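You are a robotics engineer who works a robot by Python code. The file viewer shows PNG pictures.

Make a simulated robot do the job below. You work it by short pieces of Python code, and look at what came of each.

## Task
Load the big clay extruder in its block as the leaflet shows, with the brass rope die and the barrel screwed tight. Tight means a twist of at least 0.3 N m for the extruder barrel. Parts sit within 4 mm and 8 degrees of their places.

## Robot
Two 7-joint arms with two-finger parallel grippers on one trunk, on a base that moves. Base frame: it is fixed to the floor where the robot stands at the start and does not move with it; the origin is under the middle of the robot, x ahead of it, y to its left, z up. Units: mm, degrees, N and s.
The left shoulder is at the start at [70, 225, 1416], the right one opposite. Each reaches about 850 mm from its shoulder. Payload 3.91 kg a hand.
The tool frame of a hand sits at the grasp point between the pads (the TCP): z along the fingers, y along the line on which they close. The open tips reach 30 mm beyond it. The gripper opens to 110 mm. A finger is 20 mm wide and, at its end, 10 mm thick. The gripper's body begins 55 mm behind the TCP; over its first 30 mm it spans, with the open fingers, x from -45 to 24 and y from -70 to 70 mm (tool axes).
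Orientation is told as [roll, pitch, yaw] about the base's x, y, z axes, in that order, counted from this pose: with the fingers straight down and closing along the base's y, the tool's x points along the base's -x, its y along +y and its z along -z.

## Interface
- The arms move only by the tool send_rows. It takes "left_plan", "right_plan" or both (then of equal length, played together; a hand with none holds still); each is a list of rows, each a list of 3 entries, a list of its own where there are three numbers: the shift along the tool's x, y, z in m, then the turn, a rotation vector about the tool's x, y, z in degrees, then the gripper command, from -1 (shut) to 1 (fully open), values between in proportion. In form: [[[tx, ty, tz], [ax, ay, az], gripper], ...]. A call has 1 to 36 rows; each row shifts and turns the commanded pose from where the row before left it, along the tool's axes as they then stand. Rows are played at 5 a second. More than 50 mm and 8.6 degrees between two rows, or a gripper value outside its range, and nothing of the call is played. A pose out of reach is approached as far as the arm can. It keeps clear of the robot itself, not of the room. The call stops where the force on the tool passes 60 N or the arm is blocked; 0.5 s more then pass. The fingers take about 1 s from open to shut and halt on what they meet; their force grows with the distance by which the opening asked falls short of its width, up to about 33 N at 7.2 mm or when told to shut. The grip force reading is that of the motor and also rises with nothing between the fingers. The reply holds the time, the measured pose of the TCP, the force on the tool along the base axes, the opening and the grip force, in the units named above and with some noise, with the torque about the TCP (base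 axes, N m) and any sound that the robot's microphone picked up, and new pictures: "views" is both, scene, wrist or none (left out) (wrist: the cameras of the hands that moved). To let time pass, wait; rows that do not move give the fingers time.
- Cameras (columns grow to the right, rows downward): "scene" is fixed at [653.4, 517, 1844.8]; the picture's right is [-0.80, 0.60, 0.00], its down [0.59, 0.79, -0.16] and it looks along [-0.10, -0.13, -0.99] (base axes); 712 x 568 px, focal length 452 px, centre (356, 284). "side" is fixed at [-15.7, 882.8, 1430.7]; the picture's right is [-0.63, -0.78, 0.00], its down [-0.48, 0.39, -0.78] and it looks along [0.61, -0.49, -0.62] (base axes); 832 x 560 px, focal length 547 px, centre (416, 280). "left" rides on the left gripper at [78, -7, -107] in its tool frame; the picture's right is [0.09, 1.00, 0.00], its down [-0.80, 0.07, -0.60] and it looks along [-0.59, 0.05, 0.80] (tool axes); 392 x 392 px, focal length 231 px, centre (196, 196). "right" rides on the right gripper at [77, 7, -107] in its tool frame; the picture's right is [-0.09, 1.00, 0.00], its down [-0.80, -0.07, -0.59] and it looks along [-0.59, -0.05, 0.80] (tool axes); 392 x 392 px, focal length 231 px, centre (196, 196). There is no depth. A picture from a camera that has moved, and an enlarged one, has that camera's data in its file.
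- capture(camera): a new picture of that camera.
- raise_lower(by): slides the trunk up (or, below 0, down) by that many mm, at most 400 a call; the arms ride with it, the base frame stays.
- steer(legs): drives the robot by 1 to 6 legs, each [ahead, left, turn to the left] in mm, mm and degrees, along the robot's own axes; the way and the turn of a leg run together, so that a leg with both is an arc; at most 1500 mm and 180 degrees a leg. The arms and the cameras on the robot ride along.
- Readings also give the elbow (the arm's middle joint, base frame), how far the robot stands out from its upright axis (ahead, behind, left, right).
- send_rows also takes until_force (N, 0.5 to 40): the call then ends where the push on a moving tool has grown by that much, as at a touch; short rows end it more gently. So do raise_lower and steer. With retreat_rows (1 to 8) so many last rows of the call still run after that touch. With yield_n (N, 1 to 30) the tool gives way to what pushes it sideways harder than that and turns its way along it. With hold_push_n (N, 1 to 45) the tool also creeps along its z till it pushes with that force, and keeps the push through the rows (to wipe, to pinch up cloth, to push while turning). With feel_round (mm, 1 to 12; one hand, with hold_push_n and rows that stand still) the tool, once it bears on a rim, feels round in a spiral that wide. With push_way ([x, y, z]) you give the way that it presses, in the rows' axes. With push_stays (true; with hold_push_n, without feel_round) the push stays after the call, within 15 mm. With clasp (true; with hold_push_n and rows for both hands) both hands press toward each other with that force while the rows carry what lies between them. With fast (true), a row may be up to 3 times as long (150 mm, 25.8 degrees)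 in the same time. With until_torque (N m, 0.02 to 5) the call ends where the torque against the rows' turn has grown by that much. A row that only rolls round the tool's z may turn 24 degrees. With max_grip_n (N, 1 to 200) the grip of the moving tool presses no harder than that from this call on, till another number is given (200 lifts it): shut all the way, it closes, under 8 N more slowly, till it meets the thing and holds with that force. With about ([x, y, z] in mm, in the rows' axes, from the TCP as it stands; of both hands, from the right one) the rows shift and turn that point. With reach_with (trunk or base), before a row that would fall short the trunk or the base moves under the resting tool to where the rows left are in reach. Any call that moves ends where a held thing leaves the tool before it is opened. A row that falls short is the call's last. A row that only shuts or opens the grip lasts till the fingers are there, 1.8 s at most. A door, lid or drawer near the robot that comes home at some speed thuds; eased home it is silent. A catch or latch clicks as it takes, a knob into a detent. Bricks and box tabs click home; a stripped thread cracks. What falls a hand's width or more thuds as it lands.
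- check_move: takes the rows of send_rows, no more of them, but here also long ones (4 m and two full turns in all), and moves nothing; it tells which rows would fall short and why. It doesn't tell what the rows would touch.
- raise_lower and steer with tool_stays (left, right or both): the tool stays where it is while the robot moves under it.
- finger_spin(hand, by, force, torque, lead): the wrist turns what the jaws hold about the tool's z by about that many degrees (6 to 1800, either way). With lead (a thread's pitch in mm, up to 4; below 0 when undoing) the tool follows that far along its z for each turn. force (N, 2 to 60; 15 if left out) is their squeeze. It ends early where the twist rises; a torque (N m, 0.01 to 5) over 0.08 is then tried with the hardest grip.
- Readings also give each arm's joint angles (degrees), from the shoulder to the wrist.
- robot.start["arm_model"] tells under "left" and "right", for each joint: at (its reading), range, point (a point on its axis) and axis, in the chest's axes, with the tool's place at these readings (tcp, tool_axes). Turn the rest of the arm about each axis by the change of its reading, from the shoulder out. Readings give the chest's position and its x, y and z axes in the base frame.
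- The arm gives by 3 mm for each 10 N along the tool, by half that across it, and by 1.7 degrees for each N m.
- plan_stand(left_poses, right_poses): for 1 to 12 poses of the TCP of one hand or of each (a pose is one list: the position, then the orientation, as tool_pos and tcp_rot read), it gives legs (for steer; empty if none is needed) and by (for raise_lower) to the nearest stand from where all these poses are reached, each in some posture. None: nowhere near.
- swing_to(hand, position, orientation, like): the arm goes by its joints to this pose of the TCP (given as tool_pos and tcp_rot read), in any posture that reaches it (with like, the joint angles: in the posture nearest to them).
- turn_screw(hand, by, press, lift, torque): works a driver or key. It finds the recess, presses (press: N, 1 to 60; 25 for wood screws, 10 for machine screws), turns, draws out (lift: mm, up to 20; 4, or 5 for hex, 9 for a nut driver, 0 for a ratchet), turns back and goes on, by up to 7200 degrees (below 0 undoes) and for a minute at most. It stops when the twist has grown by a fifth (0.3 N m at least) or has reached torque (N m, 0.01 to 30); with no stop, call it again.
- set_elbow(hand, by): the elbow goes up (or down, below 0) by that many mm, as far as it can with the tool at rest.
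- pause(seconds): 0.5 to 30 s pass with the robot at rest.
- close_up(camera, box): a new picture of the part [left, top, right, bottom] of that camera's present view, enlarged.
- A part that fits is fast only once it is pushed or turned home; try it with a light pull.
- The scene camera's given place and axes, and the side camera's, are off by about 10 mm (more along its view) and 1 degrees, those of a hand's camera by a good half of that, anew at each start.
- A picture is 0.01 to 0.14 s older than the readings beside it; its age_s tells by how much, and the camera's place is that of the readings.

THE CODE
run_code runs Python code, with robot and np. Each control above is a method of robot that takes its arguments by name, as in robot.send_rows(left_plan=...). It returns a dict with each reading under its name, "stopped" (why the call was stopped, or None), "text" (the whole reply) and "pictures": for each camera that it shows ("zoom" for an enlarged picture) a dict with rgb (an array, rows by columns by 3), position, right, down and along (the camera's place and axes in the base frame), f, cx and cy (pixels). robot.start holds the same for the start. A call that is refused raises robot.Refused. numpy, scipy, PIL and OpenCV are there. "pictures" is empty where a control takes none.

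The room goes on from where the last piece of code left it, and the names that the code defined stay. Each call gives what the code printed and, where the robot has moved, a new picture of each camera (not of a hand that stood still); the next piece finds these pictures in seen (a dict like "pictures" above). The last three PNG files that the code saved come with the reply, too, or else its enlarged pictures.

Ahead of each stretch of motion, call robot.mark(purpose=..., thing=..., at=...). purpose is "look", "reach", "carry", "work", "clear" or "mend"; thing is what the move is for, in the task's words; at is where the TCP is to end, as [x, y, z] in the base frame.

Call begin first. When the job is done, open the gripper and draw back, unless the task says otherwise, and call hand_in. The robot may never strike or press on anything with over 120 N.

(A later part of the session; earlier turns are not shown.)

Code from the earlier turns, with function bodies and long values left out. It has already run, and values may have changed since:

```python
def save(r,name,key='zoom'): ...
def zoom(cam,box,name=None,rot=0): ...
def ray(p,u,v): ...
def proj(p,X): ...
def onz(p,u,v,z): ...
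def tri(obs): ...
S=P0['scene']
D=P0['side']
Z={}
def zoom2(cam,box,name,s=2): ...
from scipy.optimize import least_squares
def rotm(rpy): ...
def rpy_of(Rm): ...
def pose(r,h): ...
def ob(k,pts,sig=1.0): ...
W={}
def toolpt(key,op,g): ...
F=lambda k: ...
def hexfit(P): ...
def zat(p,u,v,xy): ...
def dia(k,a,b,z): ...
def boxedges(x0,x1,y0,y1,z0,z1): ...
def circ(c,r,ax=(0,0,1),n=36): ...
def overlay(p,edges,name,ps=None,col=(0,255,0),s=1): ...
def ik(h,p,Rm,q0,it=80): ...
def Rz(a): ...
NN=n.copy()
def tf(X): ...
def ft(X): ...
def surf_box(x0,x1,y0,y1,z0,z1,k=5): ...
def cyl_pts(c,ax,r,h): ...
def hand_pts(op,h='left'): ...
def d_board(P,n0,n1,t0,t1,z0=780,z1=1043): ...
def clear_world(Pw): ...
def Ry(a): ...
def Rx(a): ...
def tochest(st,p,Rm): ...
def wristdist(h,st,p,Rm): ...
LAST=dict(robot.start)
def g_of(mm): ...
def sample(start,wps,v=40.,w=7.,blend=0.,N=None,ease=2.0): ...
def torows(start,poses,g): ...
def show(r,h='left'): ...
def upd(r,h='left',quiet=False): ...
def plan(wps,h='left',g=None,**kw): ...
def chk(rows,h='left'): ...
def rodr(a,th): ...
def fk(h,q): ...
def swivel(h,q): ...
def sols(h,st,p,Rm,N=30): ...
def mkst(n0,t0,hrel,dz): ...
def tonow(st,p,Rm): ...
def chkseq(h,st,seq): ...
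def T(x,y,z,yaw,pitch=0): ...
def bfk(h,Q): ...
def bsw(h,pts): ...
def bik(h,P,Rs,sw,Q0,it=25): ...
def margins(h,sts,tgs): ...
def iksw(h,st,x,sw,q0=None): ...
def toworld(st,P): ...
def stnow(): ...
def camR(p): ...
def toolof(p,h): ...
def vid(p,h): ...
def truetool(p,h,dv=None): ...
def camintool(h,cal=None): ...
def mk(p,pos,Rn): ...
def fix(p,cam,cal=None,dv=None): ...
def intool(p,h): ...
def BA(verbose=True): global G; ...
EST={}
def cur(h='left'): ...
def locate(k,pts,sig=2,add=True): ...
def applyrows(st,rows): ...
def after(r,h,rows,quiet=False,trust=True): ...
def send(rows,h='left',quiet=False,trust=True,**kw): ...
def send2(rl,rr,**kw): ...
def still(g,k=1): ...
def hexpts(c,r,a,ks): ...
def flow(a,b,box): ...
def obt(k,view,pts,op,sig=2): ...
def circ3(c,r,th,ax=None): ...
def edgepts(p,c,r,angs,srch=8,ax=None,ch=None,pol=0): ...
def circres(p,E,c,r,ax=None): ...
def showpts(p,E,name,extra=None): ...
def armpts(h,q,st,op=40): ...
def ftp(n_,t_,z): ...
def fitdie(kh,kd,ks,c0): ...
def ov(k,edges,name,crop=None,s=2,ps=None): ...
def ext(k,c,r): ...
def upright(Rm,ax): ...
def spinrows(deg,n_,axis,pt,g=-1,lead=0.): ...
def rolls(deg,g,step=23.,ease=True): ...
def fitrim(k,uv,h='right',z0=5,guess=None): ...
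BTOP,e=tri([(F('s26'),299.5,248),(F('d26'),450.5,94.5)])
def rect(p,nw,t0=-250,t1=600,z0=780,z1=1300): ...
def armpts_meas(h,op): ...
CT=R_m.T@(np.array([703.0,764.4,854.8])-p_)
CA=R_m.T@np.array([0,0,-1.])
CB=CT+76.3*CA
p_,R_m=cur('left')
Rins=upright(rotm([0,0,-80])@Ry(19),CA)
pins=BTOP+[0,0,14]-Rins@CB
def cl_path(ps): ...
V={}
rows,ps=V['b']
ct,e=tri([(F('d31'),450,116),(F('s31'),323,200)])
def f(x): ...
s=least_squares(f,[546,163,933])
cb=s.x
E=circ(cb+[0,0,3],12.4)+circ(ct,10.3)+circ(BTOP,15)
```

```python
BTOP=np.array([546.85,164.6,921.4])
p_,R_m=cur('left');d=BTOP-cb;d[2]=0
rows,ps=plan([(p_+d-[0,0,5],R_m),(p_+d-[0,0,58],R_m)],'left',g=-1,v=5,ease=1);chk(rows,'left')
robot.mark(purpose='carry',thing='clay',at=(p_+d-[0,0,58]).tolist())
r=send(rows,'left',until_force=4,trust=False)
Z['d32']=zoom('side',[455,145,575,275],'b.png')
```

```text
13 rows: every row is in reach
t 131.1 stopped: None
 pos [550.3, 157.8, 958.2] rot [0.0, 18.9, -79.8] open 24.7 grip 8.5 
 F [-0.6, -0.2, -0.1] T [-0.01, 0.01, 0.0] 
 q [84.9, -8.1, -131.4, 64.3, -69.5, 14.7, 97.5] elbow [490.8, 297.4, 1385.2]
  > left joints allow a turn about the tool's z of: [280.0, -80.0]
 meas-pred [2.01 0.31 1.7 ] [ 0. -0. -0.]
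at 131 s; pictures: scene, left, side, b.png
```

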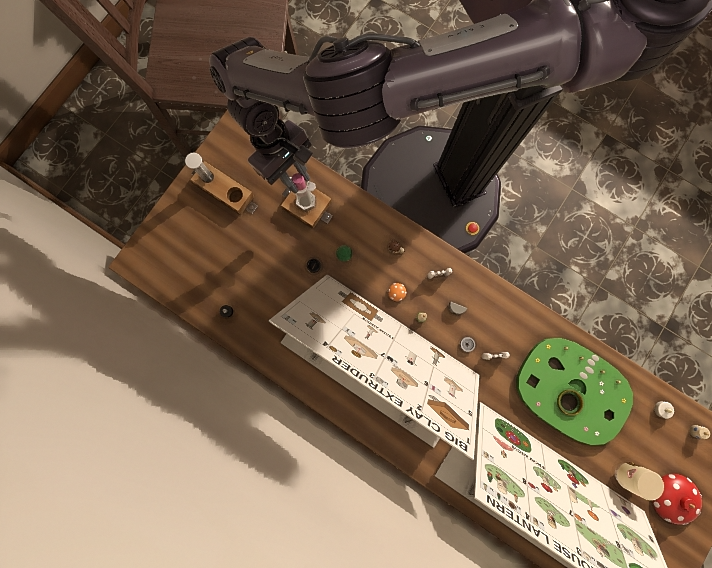

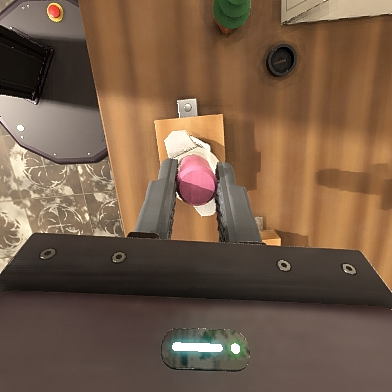

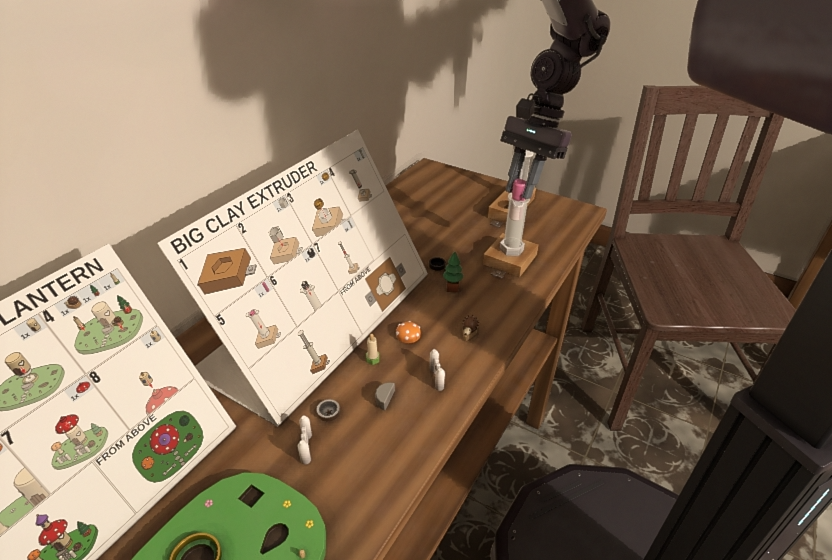

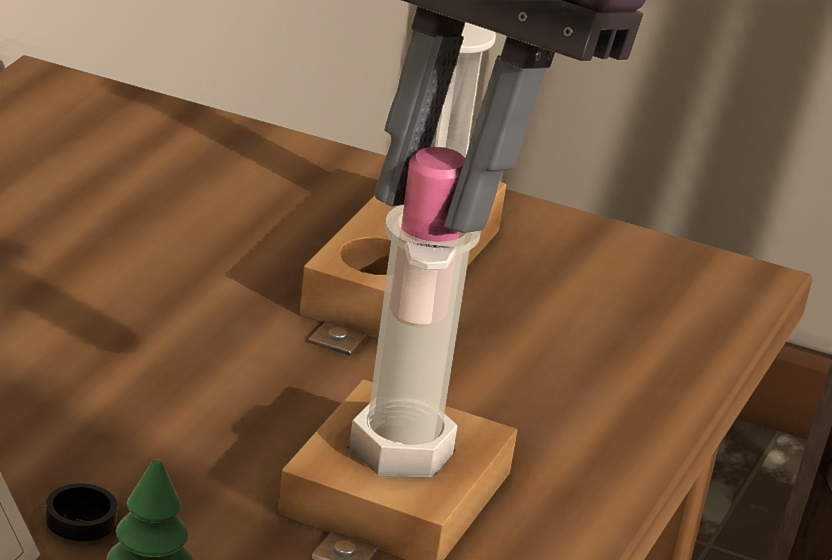

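```python
robot.mark(purpose='clear',thing='clay',at=cur('left')[0].tolist())
r=send(still(g_of(40)),'left',trust=False)
Z['d33']=zoom('side',[455,145,575,275],'b.png');Z['l33']=zoom2('left',[130,90,270,230],'a.png')
SW=np.arange(0,61,10.)
TR=dict(pis=T(847.7,261.3,827,100),pisup=T(847.7,261.3,900,100),mid=T(700,210,1000,100),ins=T(546.8,164.6,955,100),plu=T(699,-26,905,100),pluup=T(699,-26,1060,100),hi=T(546.8,164.6,1065,100),end=T(546.8,164.6,1010,100))
n0,t0=tf([*LAST['robot x, y, heading'][:2],0])[:2];print(n0,t0)
par=[(n0,t0,hr,dz) for hr in(10,18,26,34) for dz in(-100,-150,-200,-240,-280)]
mr,QR=margins('right',[mkst(*x) for x in par],list(TR.values()));print(list(TR))
for i in range(len(par)): print(par[i][2:],mr[i].max(1).round().astype(int),SW[mr[i].argmax(1)].astype(int),QR[i,0,3].round(),QR[i,6,4].round())
```

```text
t 131.7 stopped: None
 pos [549.4, 158.5, 959.8] rot [0.0, 18.9, -79.8] open 39.8 grip 0.1 
 F [0.3, 0.6, 0.1] T [0.01, -0.05, -0.01] 
 q [84.9, -8.1, -131.4, 64.3, -69.6, 14.8, 97.5] elbow [490.8, 297.4, 1385.2]
  > left joints allow a turn about the tool's z of: [280.0, -80.0]
 meas-pred [-0.9  0.7  1.6] [0. 0. 0.]
166.3496002088367 171.02692919642857
['pis', 'pisup', 'mid', 'ins', 'plu', 'pluup', 'hi', 'end']
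(10, -100) [-99 -99  15  18   8  -7  10  13] [ 0  0 30 20  0 10 20 20] [  74.   18. -136.   29.  -45.   38.   56.] [ 149.   47. -160.  132.  -53.   16.   86.]
(10, -150) [-99 -99  13  14   5 -11   8  11] [ 0  0 30 20 20  0 20 20] [  74.   11. -119.   12.  -64.   29.   32.] [ 159.   46. -160.  133.  -56.   25.   86.]
(10, -200) [-99  -4  12  11   2 -14   4   9] [ 0 60 30 20 10 10 20 20] [  77.   10. -125.    9.  -71.   37.   30.] [ 168.   44. -159.  132.  -59.   34.   85.]
(10, -240) [-99  -5  10  10  -2 -12   0   5] [ 0 60 30 20 10 10 30 20] [  81.   10. -123.    9.  -77.   35.   26.] [ 173.   43. -157.  130.  -63.   41.   83.]
(10, -280) [ -4  -5   5   7  -9 -17   1   2] [60 60 30 20  0 10 30 20] [  87.   11. -120.   11.  -80.   31.   24.] [ 176.   42. -154.  127.  -68.   47.   79.]
(18, -100) [-99   8  14   5   8 -14  -2   5] [ 0 50 20 10  0  0 10 10] [  66.   19. -120.    9.  -60.   34.   34.] [ 166.   51. -179.  138.  -52.   14.   85.]
(18, -150) [ -1  16  10   5 -12 -64  -6  -1] [60 40 20 10 10 30 10 10] [  78.   28. -123.   29.  -60.   28.   40.] [ 177.   48. -179.  139.  -55.   24.   86.]
(18, -200) [ 10  13   6   0 -15 -58  -5  -6] [40 40 20 10  0 20 10 10] [  80.   23. -118.   17.  -70.   27.   29.] [ 185.   45. -177.  138.  -58.   34.   84.]
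(18, -240) [ 15  12   2  -5 -14 -47  -9  -5] [40 40 20 10  0  0 10 10] [  87.   28. -120.   28.  -72.   26.   32.] [ 190.   43. -175.  136.  -62.   42.   82.]
(18, -280) [ 13   9  -2  -6 -15 -35 -13  -7] [40 40 20 10  0  0 20 10] [  93.   31. -122.   34.  -75.   27.   33.] [ 193.   41. -171.  133.  -67.   49.   79.]
(26, -100) [  8  21   6   2 -21 -28 -14 -14] [50 30 10  0 20  0  0  0] [  70.   34. -121.   23.  -53.   29.   39.] [ 186.   52. -203.  142.  -52.   13.   82.]
(26, -150) [ 20  18   2 -14 -25 -86 -53 -14] [40 30 10  0 10 40 30  0] [  76.   40. -115.   31.  -62.   22.   35.] [ 195.   46. -201.  144.  -54.   24.   83.]
(26, -200) [ 19  14  -2 -14 -28 -80 -47 -54] [30 30 10  0  0 30 10 30] [  86.   45. -120.   43.  -65.   21.   39.] [ 202.   41. -197.  143.  -57.   35.   82.]
(26, -240) [ 17  11  -6 -15 -28 -74 -40 -49] [30 30 10  0  0 20 20 20] [  94.   47. -124.   48.  -67.   22.   40.] [ 206.   38. -192.  141.  -61.   44.   80.]
(26, -280) [ 14   7  -9 -51 -87 -65 -32 -42] [30 30 10 30 50  0  0 10] [ 101.   48. -128.   52.  -70.   24.   41.] [ 208.   36. -188.  137.  -66.   51.   76.]
(34, -100) [ 22  23 -11 -27 -34 -40 -30 -30] [40 30  0 10 20  0  0  0] [  66.   50. -106.   32.  -57.   19.   34.] [ 205.   47. -226.  146.  -51.   12.   77.]
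(34, -150) [  25   19   -9  -30  -38 -102  -73  -30] [30 30  0  0 10 40 50  0] [  77.   57. -114.   46.  -59.   18.   39.] [ 210.   38. -220.  147.  -54.   24.   78.]
(34, -200) [ 21  10 -52 -30 -40 -95 -66 -73] [30 30 20  0  0 30 30 50] [  90.   61. -123.   54.  -63.   19.   41.] [ 215.   31. -213.  147.  -56.   36.   77.]
(34, -240) [ 16   6 -47 -74 -40 -88 -58 -68] [30 20 10 50  0 10 20 40] [ 101.   62. -131.   59.  -65.   20.   42.] [ 218.   28. -207.  145.  -60.   45.   75.]
(34, -280) [   9    2  -34  -70 -104  -79  -52  -61] [30 20  0 40 50  0 30 20] [ 111.   62. -138.   62.  -68.   22.   43.] [ 219.   26. -202.  141.  -66.   53.   71.]
at 132 s; pictures: scene, left, side, b.png, a.png
```

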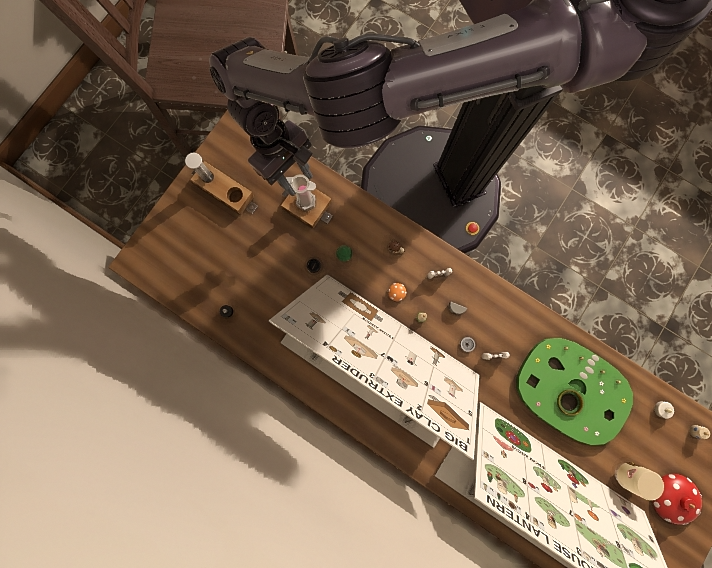

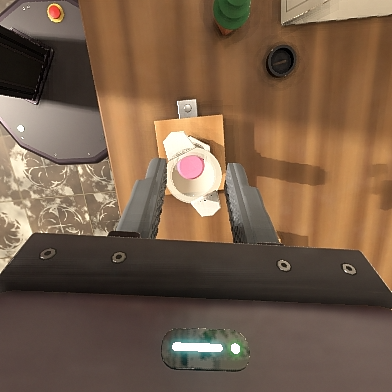

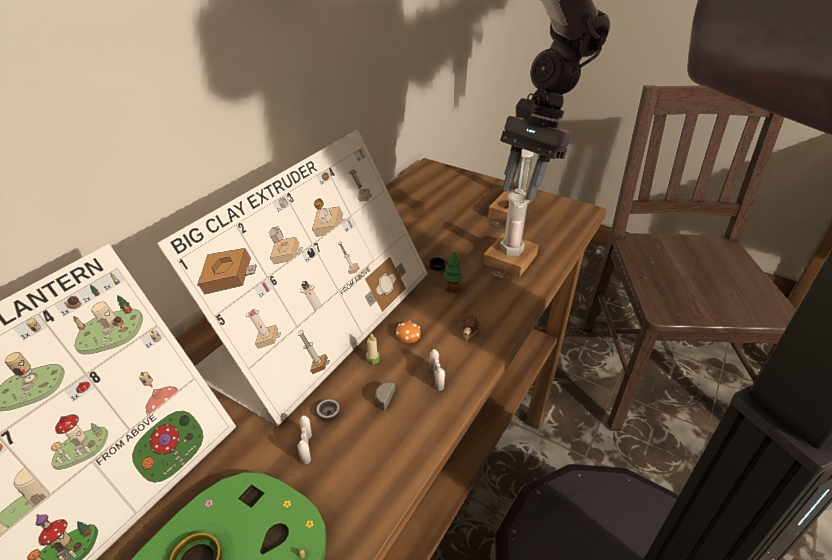

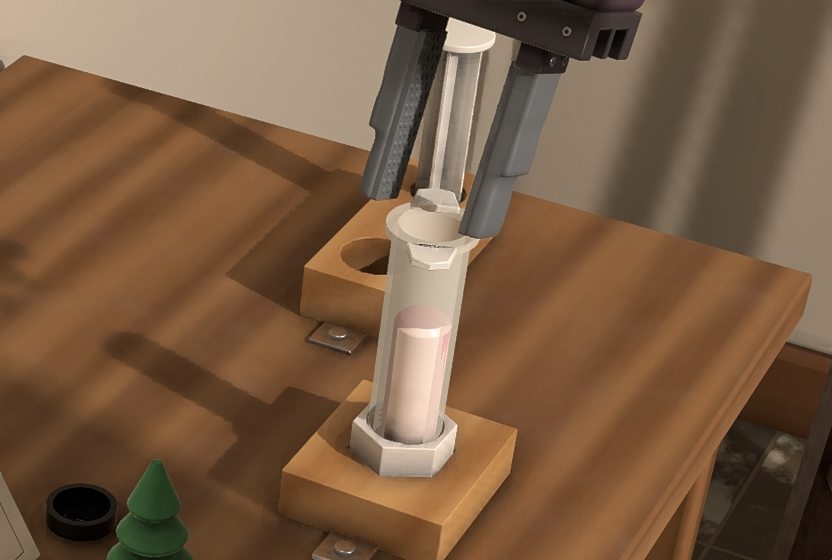

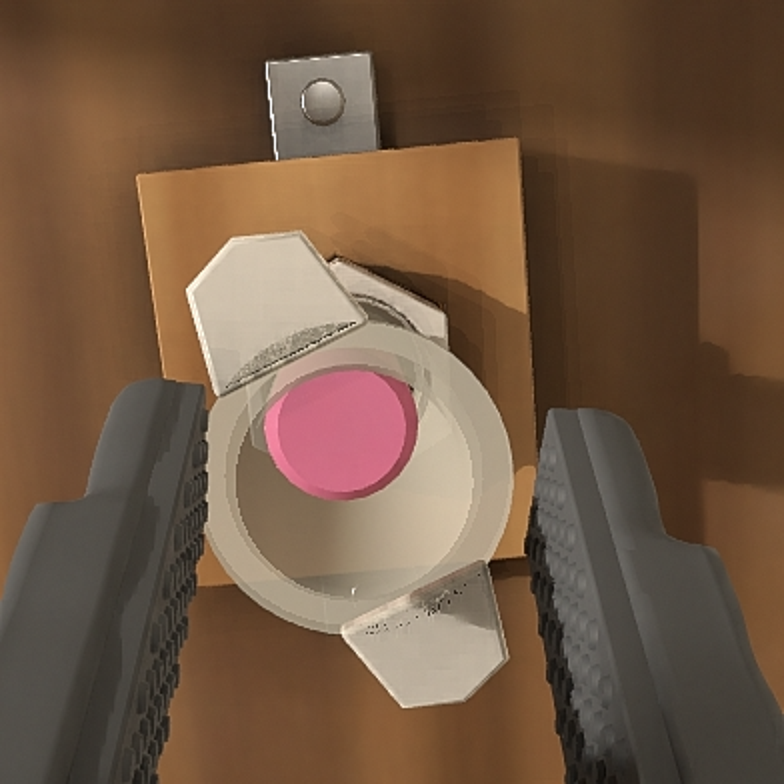

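```python
locate('l33',dict(B=(137,175),C=(518,139),bp=(323,102)),add=False)
print('clay top',tri([(F('l33'),342,430),(F('d33'),423,318)]),'barrel',tri([(F('l33'),353,482),(F('d33'),433,226)]))
TL=dict(pis=T(847.7,261.3,827,-60),pisup=T(847.7,261.3,900,-60),mid=T(700,210,1000,-60),ins=T(546.8,164.6,955,-60),plu=T(699,-26,905,-80),pluup=T(699,-26,1050,-80),hi=T(546.8,164.6,1060,-60),end=T(546.8,164.6,1010,-60))
par=[(n0,t0_,hr,dz) for hr in(-33,-40,-48) for t0_ in(40,70,100,130) for dz in(-120,-170,-220)]
ml,QL=margins('left',[mkst(*x) for x in par],list(TL.values()));print(list(TL))
for i in range(len(par)): print(par[i][1:],ml[i].max(1).round().astype(int),SW[ml[i].argmax(1)].astype(int),QL[i,0,3].round(),QL[i,4,3].round())
S_=fix(S,'scene');D_=fix(D,'side')
print('chair',[tf(onz(S_,*uv,450)).round() for uv in[(278,110),(155,107)]],[tf(onz(D_,*uv,450)).round() for uv in[(650,335),(805,330),(612,240),(745,235)]],[tf(onz(D_,*uv,900)).round() for uv in[(645,87),(793,88)]])
```

```text
dv [ 0.19  0.3   0.04  0.02 -0.01 -0.01] rms 0.34551185790196204 tool [549.94 158.49 956.49] [ -0.04  19.15 -79.89]
clay top (array([545.78, 163.59, 875.22]), [np.float64(0.2171086096034957), np.float64(0.217108609603557)]) barrel (array([546.83, 164.67, 921.8 ]), [np.float64(0.20895054523661494), np.float64(0.2089505452365917)])
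['pis', 'pisup', 'mid', 'ins', 'plu', 'pluup', 'hi', 'end']
(40, -33, -120) [-99   7  17  18  20  19  16  17] [ 0 50 30 20 30 40 30 30] [  69.   11. -123.    9.  -63.   34.   57.] [  89.   -3. -123.   53.  -62.   19.   84.]
(40, -33, -170) [ 5 16 17 17 18 16 15 16] [50 40 30 30 30 50 30 30] [  74.   11. -118.    8.  -70.   29.   50.] [  95.   -1. -121.   58.  -66.   20.   85.]
(40, -33, -220) [14 15 12 16 20 17 14 15] [40 40 30 30 40 50 40 30] [  82.   13. -119.   14.  -73.   27.   51.] [ 101.    1. -118.   62.  -70.   23.   86.]
(70, -33, -120) [-99  -3  20  18  12  15  20  20] [ 0 60 30 30 20 40 30 30] [  69.    8. -128.    9.  -61.   39.   64.] [  86.  -11. -123.   37.  -66.   22.   78.]
(70, -33, -170) [-99   6  16  20  15  14  16  20] [ 0 50 30 30 30 50 30 30] [  74.    8. -124.    9.  -69.   34.   57.] [  92.   -8. -121.   45.  -69.   23.   81.]
(70, -33, -220) [ 2  5 11 20 15 11 18 16] [50 50 30 30 40 50 40 30] [  86.   16. -127.   29.  -67.   32.   65.] [  98.   -7. -118.   49.  -73.   25.   81.]
(100, -33, -120) [-99 -99  19  20   0   6  19  22] [ 0  0 30 30 50 50 30 30] [  69.    6. -134.    9.  -57.   44.   71.] [  86.  -21. -130.   27.  -62.   32.   80.]
(100, -33, -170) [-99  -3  15  23   4   6  19  19] [ 0 60 30 30 50 60 40 30] [  74.    5. -129.    9.  -66.   40.   63.] [  86.  -22. -122.   18.  -75.   28.   68.]
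(100, -33, -220) [-99  -4  13  19   6   3  21  19] [ 0 60 40 30 50 60 40 40] [  79.    5. -126.    9.  -74.   38.   57.] [  92.  -20. -119.   23.  -79.   28.   69.]
(130, -33, -120) [-99 -99  18  22 -99 -99  19  22] [ 0  0 30 30  0  0 40 30] [  69.    3. -139.    9.  -53.   49.   79.] [  85.  -21. -141.   29.  -56.   43.   90.]
(130, -33, -170) [-99 -99  14  22 -99 -99  22  19] [ 0  0 40 30  0  0 40 40] [  74.    3. -135.    9.  -63.   46.   70.] [  90.  -21. -135.   29.  -65.   42.   84.]
(130, -33, -220) [-99 -99  16  19 -99 -99  20  22] [ 0  0 40 40  0  0 40 40] [  79.    2. -132.    9.  -71.   44.   63.] [  95.  -21. -130.   29.  -72.   42.   79.]
(40, -40, -120) [ 9 20 13 18 24 19 11 13] [50 30 20 20 30 40 20 20] [  69.   18. -114.    8.  -64.   26.   51.] [  92.    9. -123.   65.  -60.   15.   90.]
(40, -40, -170) [20 16  9 13 20 17  9 11] [30 30 20 20 30 40 30 20] [  81.   31. -118.   35.  -63.   22.   62.] [  98.   11. -122.   70.  -64.   18.   91.]
(40, -40, -220) [18 12  7 11 18 14 11  9] [30 30 30 20 40 50 30 30] [  89.   35. -122.   45.  -66.   22.   65.] [ 104.   13. -120.   73.  -68.   21.   92.]
(70, -40, -120) [-1 17 14 18 22 19 14 14] [60 40 30 20 30 40 30 20] [  69.   16. -116.    9.  -64.   28.   55.] [  90.    3. -123.   55.  -62.   18.   87.]
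(70, -40, -170) [15 15 12 14 18 14 14 14] [40 30 30 20 30 40 30 30] [  78.   21. -117.   20.  -67.   25.   57.] [  96.    5. -121.   60.  -66.   20.   88.]
(70, -40, -220) [16 12 12 15 19 15 13 14] [30 40 30 30 40 50 30 30] [  87.   28. -120.   36.  -68.   24.   64.] [ 101.    6. -119.   63.  -70.   23.   88.]
(100, -40, -120) [-99   7  17  18  18  15  19  18] [ 0 50 30 20 30 40 30 30] [  69.   14. -122.    9.  -63.   34.   61.] [  86.   -5. -123.   40.  -65.   22.   81.]
(100, -40, -170) [ 5 16 16 17 17 14 16 19] [50 40 30 30 40 50 30 30] [  74.   14. -117.    9.  -70.   29.   55.] [  93.   -2. -121.   47.  -68.   23.   83.]
(100, -40, -220) [14 14 12 19 19 12 14 16] [40 40 30 30 40 50 40 30] [  82.   16. -119.   14.  -73.   27.   55.] [  98.   -1. -119.   51.  -72.   25.   84.]
(130, -40, -120) [-99  -3  19  19   4  12  19  21] [ 0 60 30 30 50 50 30 30] [  69.   11. -127.    9.  -60.   39.   68.] [  82.  -17. -132.   20.  -64.   34.   79.]
(130, -40, -170) [-99   7  15  20  10  11  15  19] [ 0 50 30 30 40 50 40 30] [  74.   11. -124.    9.  -68.   35.   61.] [  85.  -18. -122.   15.  -76.   28.   68.]
(130, -40, -220) [-4  5 11 20 12  7 18 15] [60 50 30 30 40 60 40 40] [  79.   11. -120.    9.  -75.   32.   56.] [  93.  -12. -119.   28.  -78.   28.   73.]
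(40, -48, -120) [25 22 11 12 22 15  4  7] [30 30 20 20 30 30 20 20] [  74.   43. -114.   40.  -58.   18.   63.] [  95.   23. -125.   76.  -58.   12.   94.]
(40, -48, -170) [24 19  5  7 22 16  3  4] [30 30 20 20 30 40 20 20] [  84.   48. -119.   51.  -60.   17.   67.] [ 101.   24. -124.   81.  -62.   15.   96.]
(40, -48, -220) [20 14  3  4 18 14  4  3] [30 30 20 20 30 40 20 20] [  94.   51. -125.   58.  -64.   19.   69.] [ 107.   25. -124.   84.  -66.   18.   96.]
(70, -48, -120) [21 21 13 16 23 16  8 11] [40 30 20 20 30 40 20 20] [  73.   36. -114.   32.  -59.   20.   63.] [  93.   17. -124.   68.  -60.   14.   92.]
(70, -48, -170) [23 18  9 11 21 18  8  8] [30 30 20 20 30 40 20 20] [  83.   43. -119.   45.  -61.   19.   67.] [  99.   19. -123.   73.  -63.   17.   94.]
(70, -48, -220) [20 14  5  9 17 12  5  8] [30 30 20 20 30 40 30 20] [  92.   46. -123.   53.  -64.   20.   69.] [ 105.   20. -122.   76.  -67.   20.   94.]
(100, -48, -120) [11 20 13 18 22 18 11 14] [40 30 20 20 30 40 20 20] [  70.   24. -113.   12.  -63.   25.   57.] [  90.   11. -123.   58.  -62.   17.   90.]
(100, -48, -170) [21 17  9 15 19 15 10 11] [30 30 20 20 30 40 30 20] [  81.   36. -118.   37.  -63.   21.   66.] [  97.   13. -122.   63.  -65.   19.   91.]
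(100, -48, -220) [18 13  4 11 17 12 12 10] [30 30 20 20 40 50 30 30] [  90.   40. -122.   46.  -66.   22.   69.] [ 102.   14. -121.   66.  -69.   22.   91.]
(130, -48, -120) [ 0 17 12 18 20 17 14 14] [60 40 20 20 30 40 30 20] [  68.   20. -114.    9.  -64.   28.   59.] [  87.    3. -122.   44.  -64.   21.   85.]
(130, -48, -170) [16 15 10 14 16 11 16 14] [40 30 30 20 30 50 30 30] [  78.   26. -117.   21.  -66.   25.   62.] [  94.    6. -121.   51.  -68.   22.   87.]
(130, -48, -220) [16 11 10 14 18 13 12 16] [30 30 30 30 40 50 30 30] [  87.   33. -120.   37.  -68.   24.   67.] [  99.    7. -120.   54.  -71.   24.   87.]
chair [array([ 289., -385.,  450.]), array([ 503., -729.,  450.])] [array([ 279., -353.,  450.]), array([ -63., -591.,  450.]), array([ 487., -739.,  450.]), array([  125., -1004.,   450.])] [array([ 529., -852.,  900.]), array([  165., -1082.,   900.])]
at 132 s; pictures: none, as the robot has not moved
```

```python
p_,R_m=cur('left');PIS=W['pis'].copy()
up=np.array([590,235,1085.])
rows,ps=plan([(p_+[0,0,45],R_m),(up,rotm([0,0,-60]))],'left',g=g_of(34),v=32,blend=18);chk(rows,'left')
robot.mark(purpose='clear',thing='clay',at=up.tolist())
r=send(rows,'left',trust=False)
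robot.mark(purpose='reach',thing='piston',at=[PIS[0],PIS[1],827.])
r=robot.steer(legs=[[62,-85,-9.3]]);upd(r,'left');EST.clear();print(r['robot x, y, heading'],tf([*r['robot x, y, heading'][:2],0]),r['right_tool_pos'],r['chest position'],tf(r['left_tool_pos']))
```

```text
8 rows: every row is in reach
t 133.7 stopped: None
 pos [589.8, 234.3, 1085.8] rot [0.1, -0.2, -60.3] open 33.5 grip 0.1 
 F [0.1, 0.4, 0.4] T [-0.02, -0.01, 0.0] 
 q [101.5, 29.8, -119.0, 100.1, -65.2, 5.5, 112.1] elbow [509.4, 489.8, 1468.2]
  > left joints allow a turn about the tool's z of: [290.0, -60.0]
 meas-pred [-0.2 -0.7  0.8] [-0.12 -0.19 -0.3 ]
t 135.4 stopped: None
 pos [616.2, 50.5, 1086.4] rot [0.3, 0.2, -69.9] open 33.5 grip 0.2 
 F [-0.1, -0.3, -0.3] T [0.04, -0.02, -0.01] 
 q [101.6, 29.9, -118.9, 100.3, -65.4, 5.5, 112.1] elbow [579.5, 320.1, 1469.3]
[135.8, 118.3, -22.8] [167.54  66.09   0.  ] [409.5, -327.9, 1189.1] [138.0, 110.7, 1424.5] [ 597.63 -158.41 1086.4 ]
at 135 s; pictures: scene, right, left, side
```

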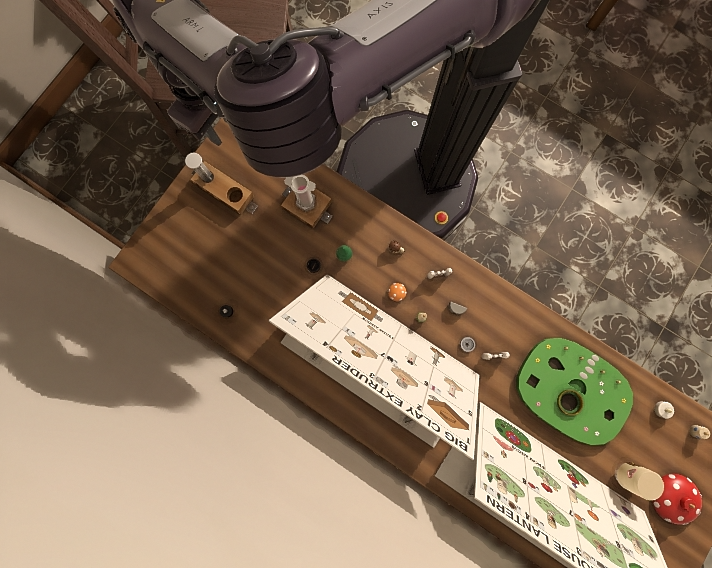

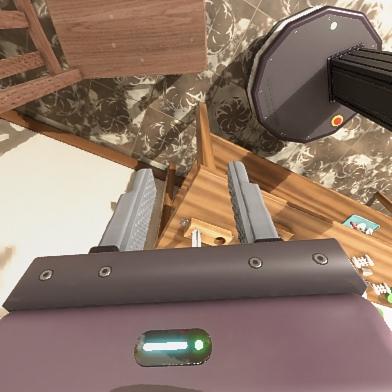

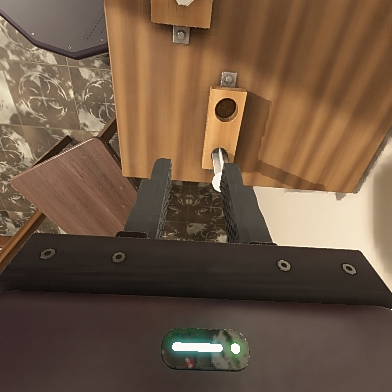

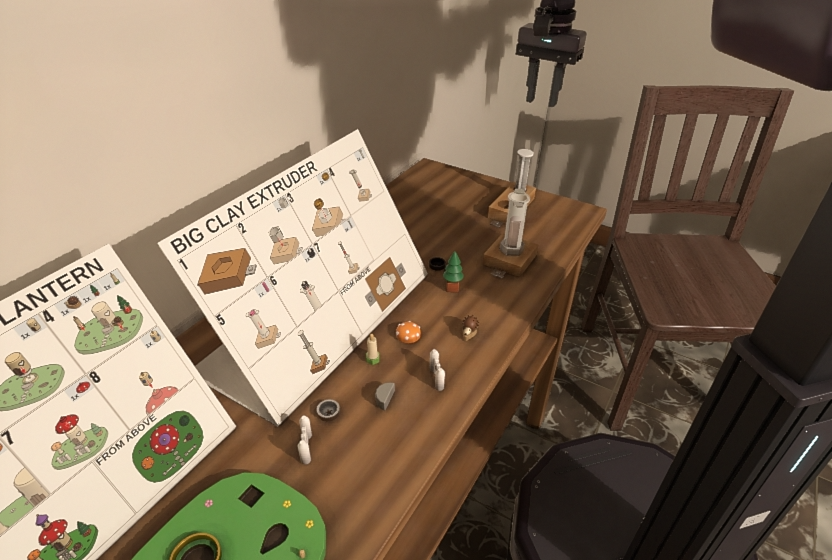

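```python
Rp=rotm([0,0,-52]);hov=np.array([PIS[0],PIS[1],1068.])
rows,ps=plan([(hov,Rp)],'left',g=g_of(26),v=38,ease=3)
t_=robot.check_move(left_plan=torows(cur('left'),ps+[(hov-[0,0,62],Rp)],g_of(26)))['text'];print(t_)
assert 'every row' in t_
robot.mark(purpose='reach',thing='piston',at=[PIS[0],PIS[1],827.])
r=send(rows,'left',trust=False)
A=armpts_meas('left',26)
cm={k:{a:round(float(min(clear_world(A[k]+[0,0,-dz])[a] for dz in range(0,250,10)))) for a in('wall','l1')} for k in A};print(cm)
if min(min(v.values()) for v in cm.values())>18:
    r=robot.raise_lower(by=-185);upd(r,'left');EST.clear()
    Z['l34']=zoom2('left',[150,95,250,195],'a.png');Z['d34']=zoom('side',[330,130,480,240],'b.png')
```

```text
every row is in reach
t 139.1 stopped: None
 pos [847.1, 265.0, 1066.9] rot [-0.4, -0.4, -51.7] open 27.0 grip 0.0 
 F [0.2, -0.4, 0.0] T [0.02, -0.01, 0.01] 
 q [93.6, 37.1, -124.9, 48.6, -65.5, 23.7, 76.8] elbow [580.2, 359.0, 1427.5]
  > left joints allow a turn about the tool's z of: [260.0, -110.0]
 meas-pred [-0.58  3.62 -1.1 ] [-0.56  0.07  0.3 ]
{'hand': {'wall': 32, 'l1': 42}, 'j6': {'wall': 38, 'l1': 98}, 'j5': {'wall': 59, 'l1': 112}, 'fore': {'wall': 84, 'l1': 74}}
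t 142.1 stopped: None
 pos [847.1, 265.4, 882.5] rot [-0.4, -0.4, -51.7] open 27.0 grip 0.1 
 F [0.3, 0.1, -0.4] T [-0.04, -0.01, 0.04] 
 q [92.5, 36.8, -123.9, 47.4, -65.8, 23.3, 76.1] elbow [577.2, 353.4, 1239.7]
at 142 s; pictures: scene, right, left, side, a.png, b.png
```

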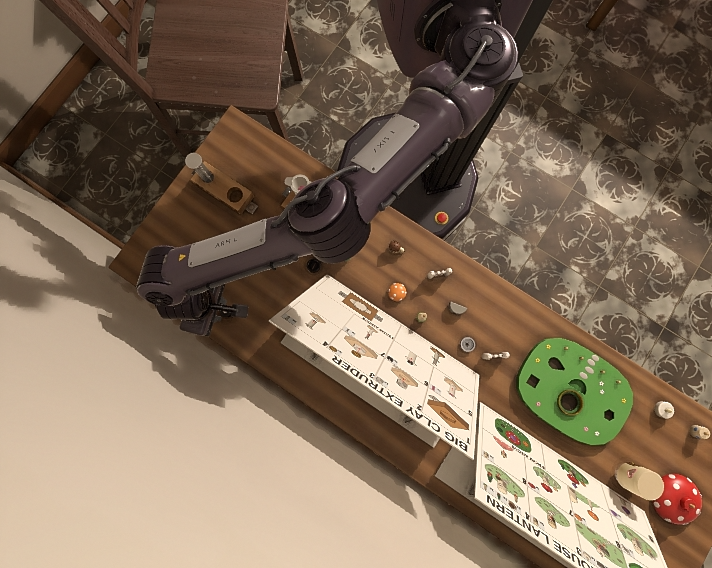

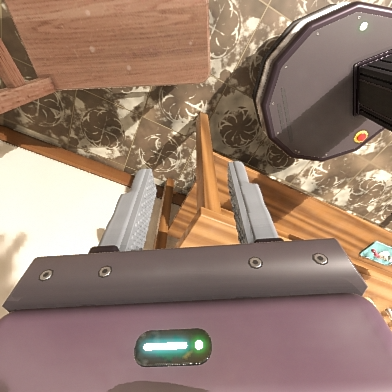

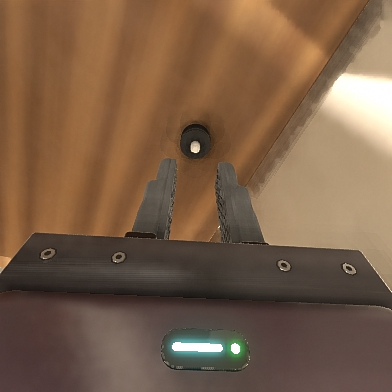

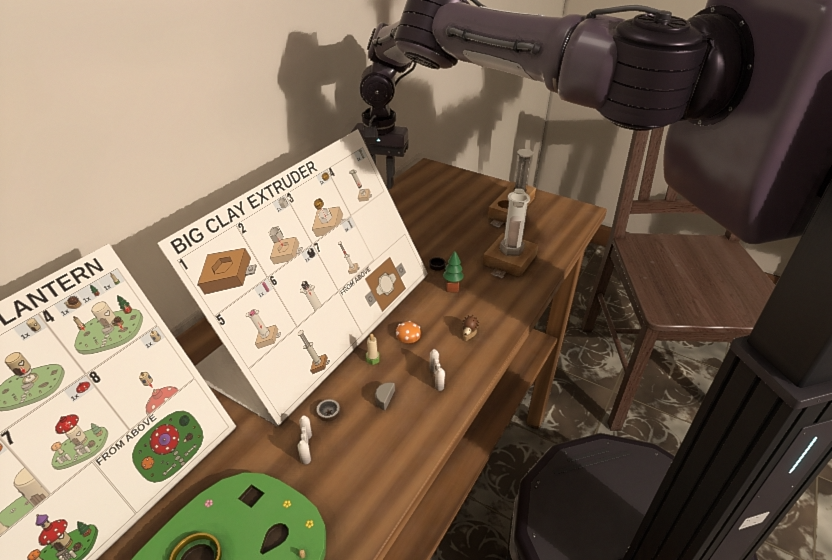

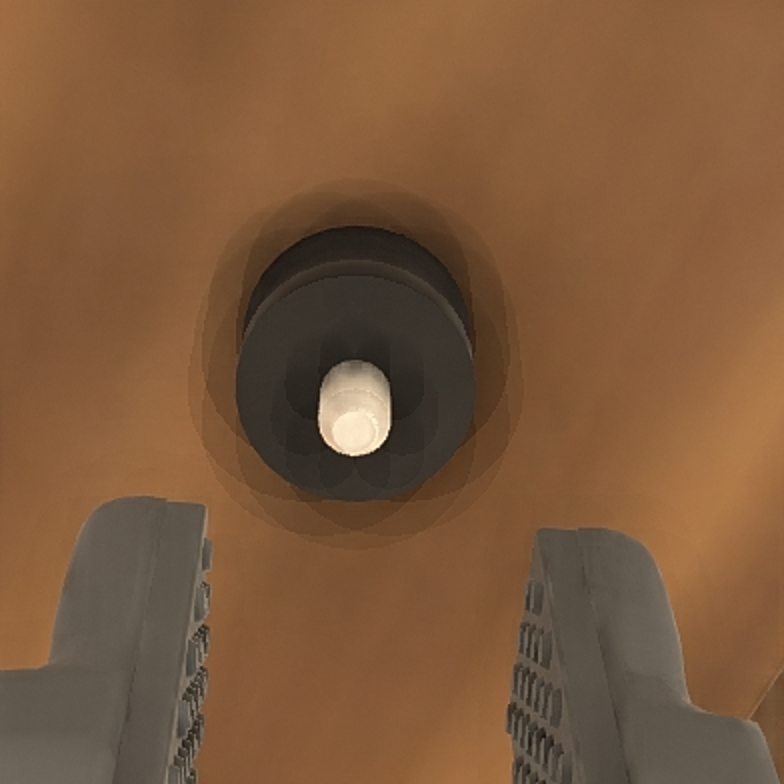

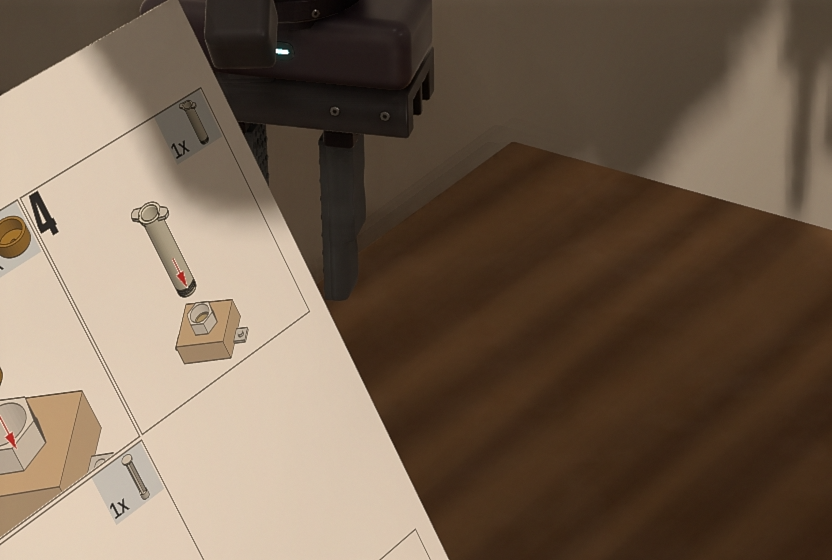

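```python
pl=F('l34')
X,e=tri([(pl,356,389.5),(F('s_pis'),340,276),(F('r3_pis'),383,411)]);print(X,e)
X2,e=tri([(pl,354,432),(F('s_pis'),326,272),(F('r3_pis'),376,451)]);print(X2,e)
print(dia('l34',(236,389),(476,389),X[2]),dia('l34',(318,420),(391,420),X2[2]-2))
# height from the foot's outline
for h_ in(16,17,18,19,20):
    c=onz(pl,356,389.5,778.5+h_);print(h_,c,ext('l34',c-[0,0,h_],14.2)[2])
print(toolof(Z['l34'],'left')[0],LAST['left_tool_pos'])
```

```text
[848.02 261.23 794.97] [np.float64(0.7748268977476956), np.float64(0.5329231191227716), np.float64(0.257643477584096)]
[847.98 261.2  806.18] [np.float64(0.8371401019053643), np.float64(0.4174749705907242), np.float64(0.4287500294764459)]
(np.float64(27.3), array([848.69, 260.85, 794.97])) (np.float64(8.0), array([848.42, 261.08, 804.18]))
16 [848.87 260.66 794.5 ] 219.3089729118568
17 [848.59 260.98 795.5 ] 215.62500758890053
18 [848.31 261.31 796.5 ] 211.93220501253484
19 [848.02 261.63 797.5 ] 208.23053334580015
20 [847.74 261.96 798.5 ] 204.5199605986295
[847.52 264.66 881.37] [847.1, 265.4, 882.5]
at 142 s; pictures: none, as the robot has not moved
```

```python
a,b=toolof(Z['l34'],'left');EST['left']=(a+[0,0,.5],b)
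PIS=np.array([848.6,260.9,795.0]);pg=PIS+[0,0,32]
rows,ps=plan([(pg+[0,0,28],Rp),(pg,Rp)],'left',g=g_of(20),v=13,blend=8);chk(rows,'left')
robot.mark(purpose='reach',thing='piston',at=pg.tolist())
r=send(rows,'left')
Z['l35']=zoom2('left',[150,115,250,215],'a.png')
```

```text
7 rows: every row is in reach
t 143.6 stopped: None
 pos [847.5, 260.0, 828.5] rot [0.1, 0.0, -52.4] open 20.7 grip 0.2 
 F [0.1, -0.5, 0.9] T [0.02, 0.0, -0.01] 
 q [84.7, 32.2, -124.0, 39.7, -60.8, 23.9, 75.6] elbow [581.1, 331.6, 1208.1]
  > left joints allow a turn about the tool's z of: [260.0, -120.0]
 meas-pred [-1.1 -0.9  1.5] [ 0.06 -0.08 -0.4 ]
at 144 s; pictures: scene, left, side, a.png
```

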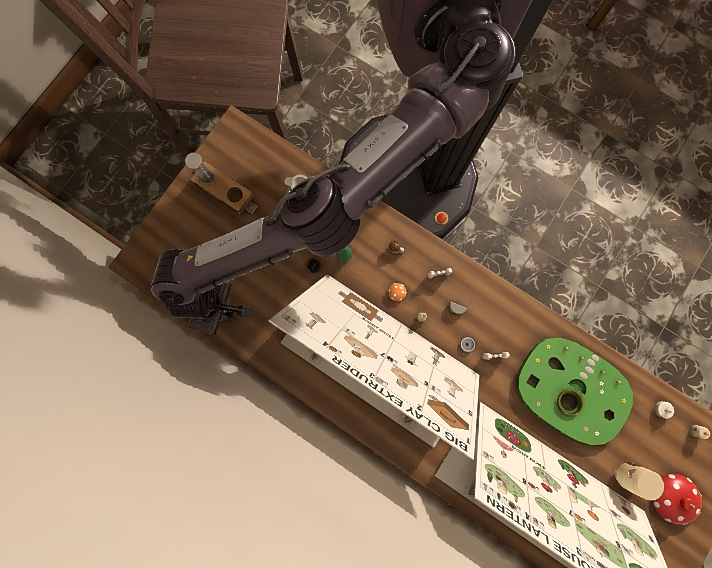

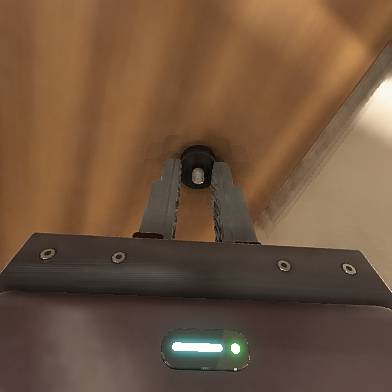

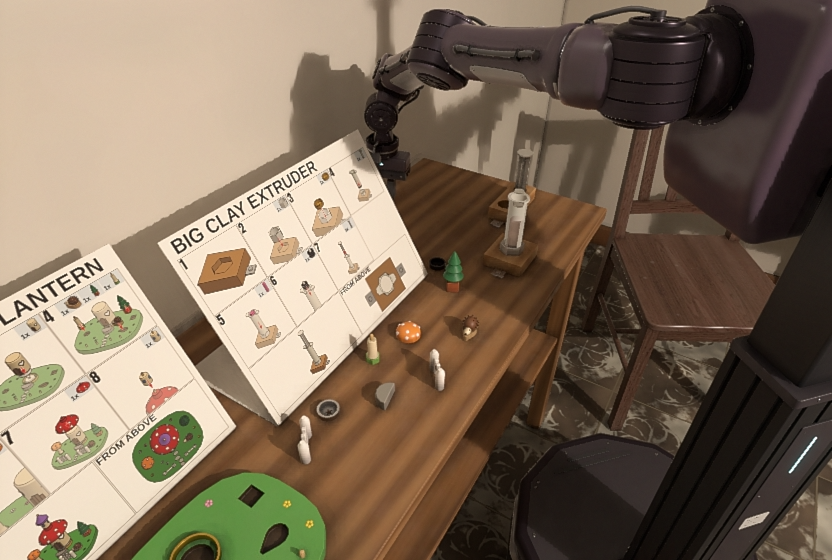

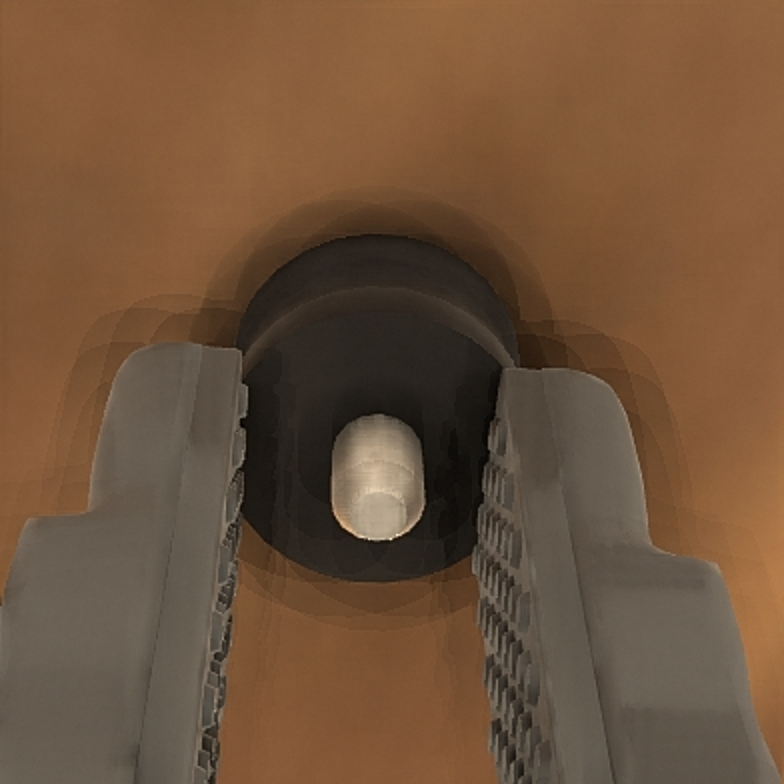

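```python
pt=intool(Z['l35'],'left')
for z0 in(31,32.5,34): print(z0,onz(pt,378,449,z0),onz(pt,378,516,z0-11.2),np.linalg.norm(onz(pt,332,495,z0-8)-onz(pt,425,495,z0-8)))
a,b=toolof(Z['l35'],'left');print(a,b.T@(PIS-a))
p_,R_m=cur('left');c=onz(pt,378,449,33)
robot.mark(purpose='reach',thing='piston',at=p_.tolist())
r=send([[[float(c[0]/1000),float(c[1]/1000),0.0012],[0,0,0],g_of(16)]]+still(-1),'left',max_grip_n=18)
Z['l36']=zoom2('left',[150,115,250,215],'a.png')
```

```text
31 [ 0.36  1.12 31.  ] [ 0.37  1.04 19.8 ] 7.819798662335134
32.5 [-0.49  1.2  32.5 ] [-0.55  1.13 21.3 ] 7.9094955763084345
34 [-1.33  1.28 34.  ] [-1.47  1.21 22.8 ] 7.99919249028173
[846.95 259.61 827.18] [ 0.    1.99 32.19]
t 144.7 stopped: None
 pos [849.3, 260.3, 827.8] rot [-0.1, 0.2, -52.3] open 7.0 grip 25.4 
 F [-1.6, -1.1, 5.3] T [-0.02, 0.03, -0.01] 
 q [84.1, 30.9, -124.5, 37.1, -60.9, 25.5, 75.1] elbow [578.6, 325.9, 1204.3]
  > left joints allow a turn about the tool's z of: [260.0, -130.0]
 meas-pred [-0.35 -0.43  1.47] [ 0.07  0.24 -0.1 ]
at 145 s; pictures: scene, left, side, a.png
```

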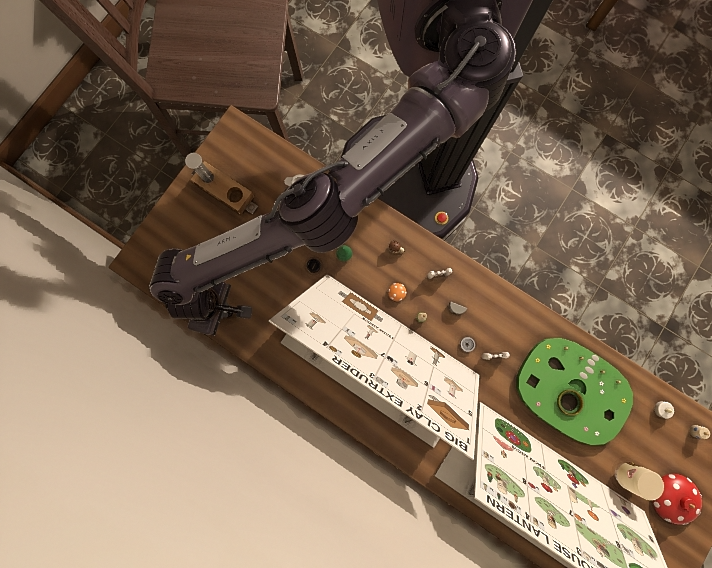

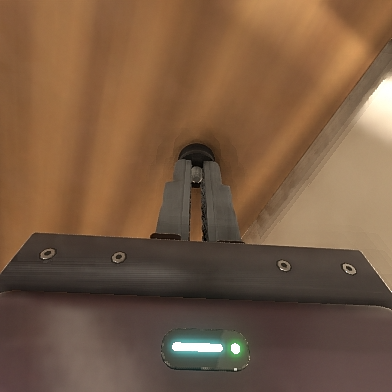

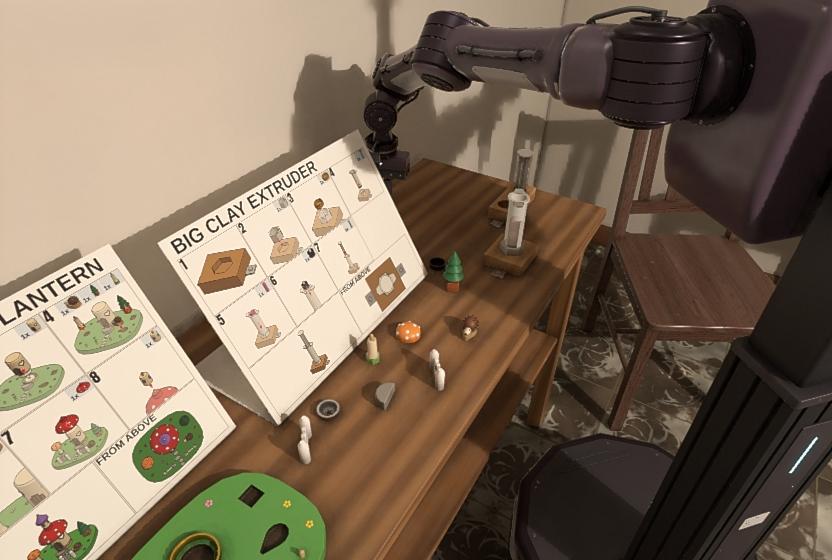

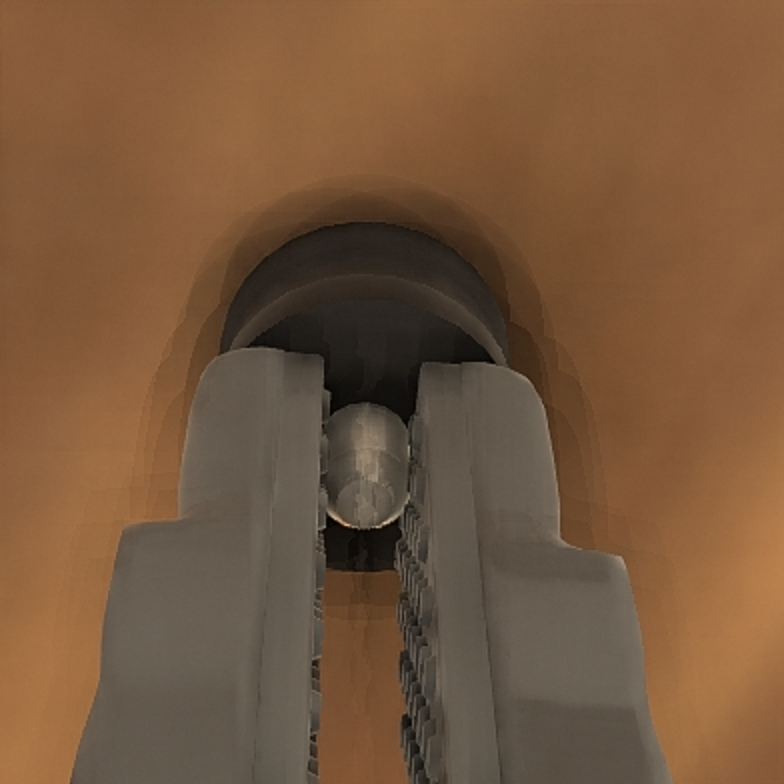

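```python
EST['left']=(cur('left')[0]-[0,0,.7],cur('left')[1])
p_,R_m=cur('left');PB=np.array([1.2,0,48.3])
Ri=rotm([0,0,-122]);pi_=BTOP+[0,0,10]-Ri@PB
wps=[(p_+[0,0,50]-8*NN,R_m),(ftp(730,-45,985),rotm([0,0,-66])),(pi_+[0,0,26],Ri),(pi_,Ri)]
rows,ps=plan(wps,'left',g=-1,v=32,blend=16,ease=3)
print(min(min(clear_world((x[1]@hand_pts(8).T).T+x[0]).values()) for x in ps))
t_=robot.check_move(left_plan=torows(cur('left'),ps+[(pi_-[0,0,28],Ri)],-1))['text'];print(len(rows),t_)
assert 'every row' in t_
robot.mark(purpose='carry',thing='piston',at=(pi_-[0,0,27]).tolist())
r=send(rows,'left',trust=False)
Z['l37']=zoom2('left',[140,95,260,215],'a.png');Z['d37']=zoom('side',[480,155,560,225],'b.png');Z['s37']=zoom('scene',[260,140,340,220],'c.png')
```

```text
32.70953399607288
20 every row is in reach
t 149.6 stopped: None
 pos [545.5, 163.9, 979.8] rot [-0.2, 0.0, -122.2] open 6.6 grip 24.8 
 F [-0.2, 0.5, -0.4] T [0.01, 0.0, -0.03] 
 q [119.4, 52.4, -122.4, 130.5, -72.3, 7.8, 65.1] elbow [537.5, 437.8, 1328.3]
  > left joints allow a turn about the tool's z of: [240.0, -110.0]
 meas-pred [-0.71  0.32  0.1 ] [ 0.11  0.17 -0.2 ]
at 150 s; pictures: scene, left, side, a.png, b.png, c.png
```

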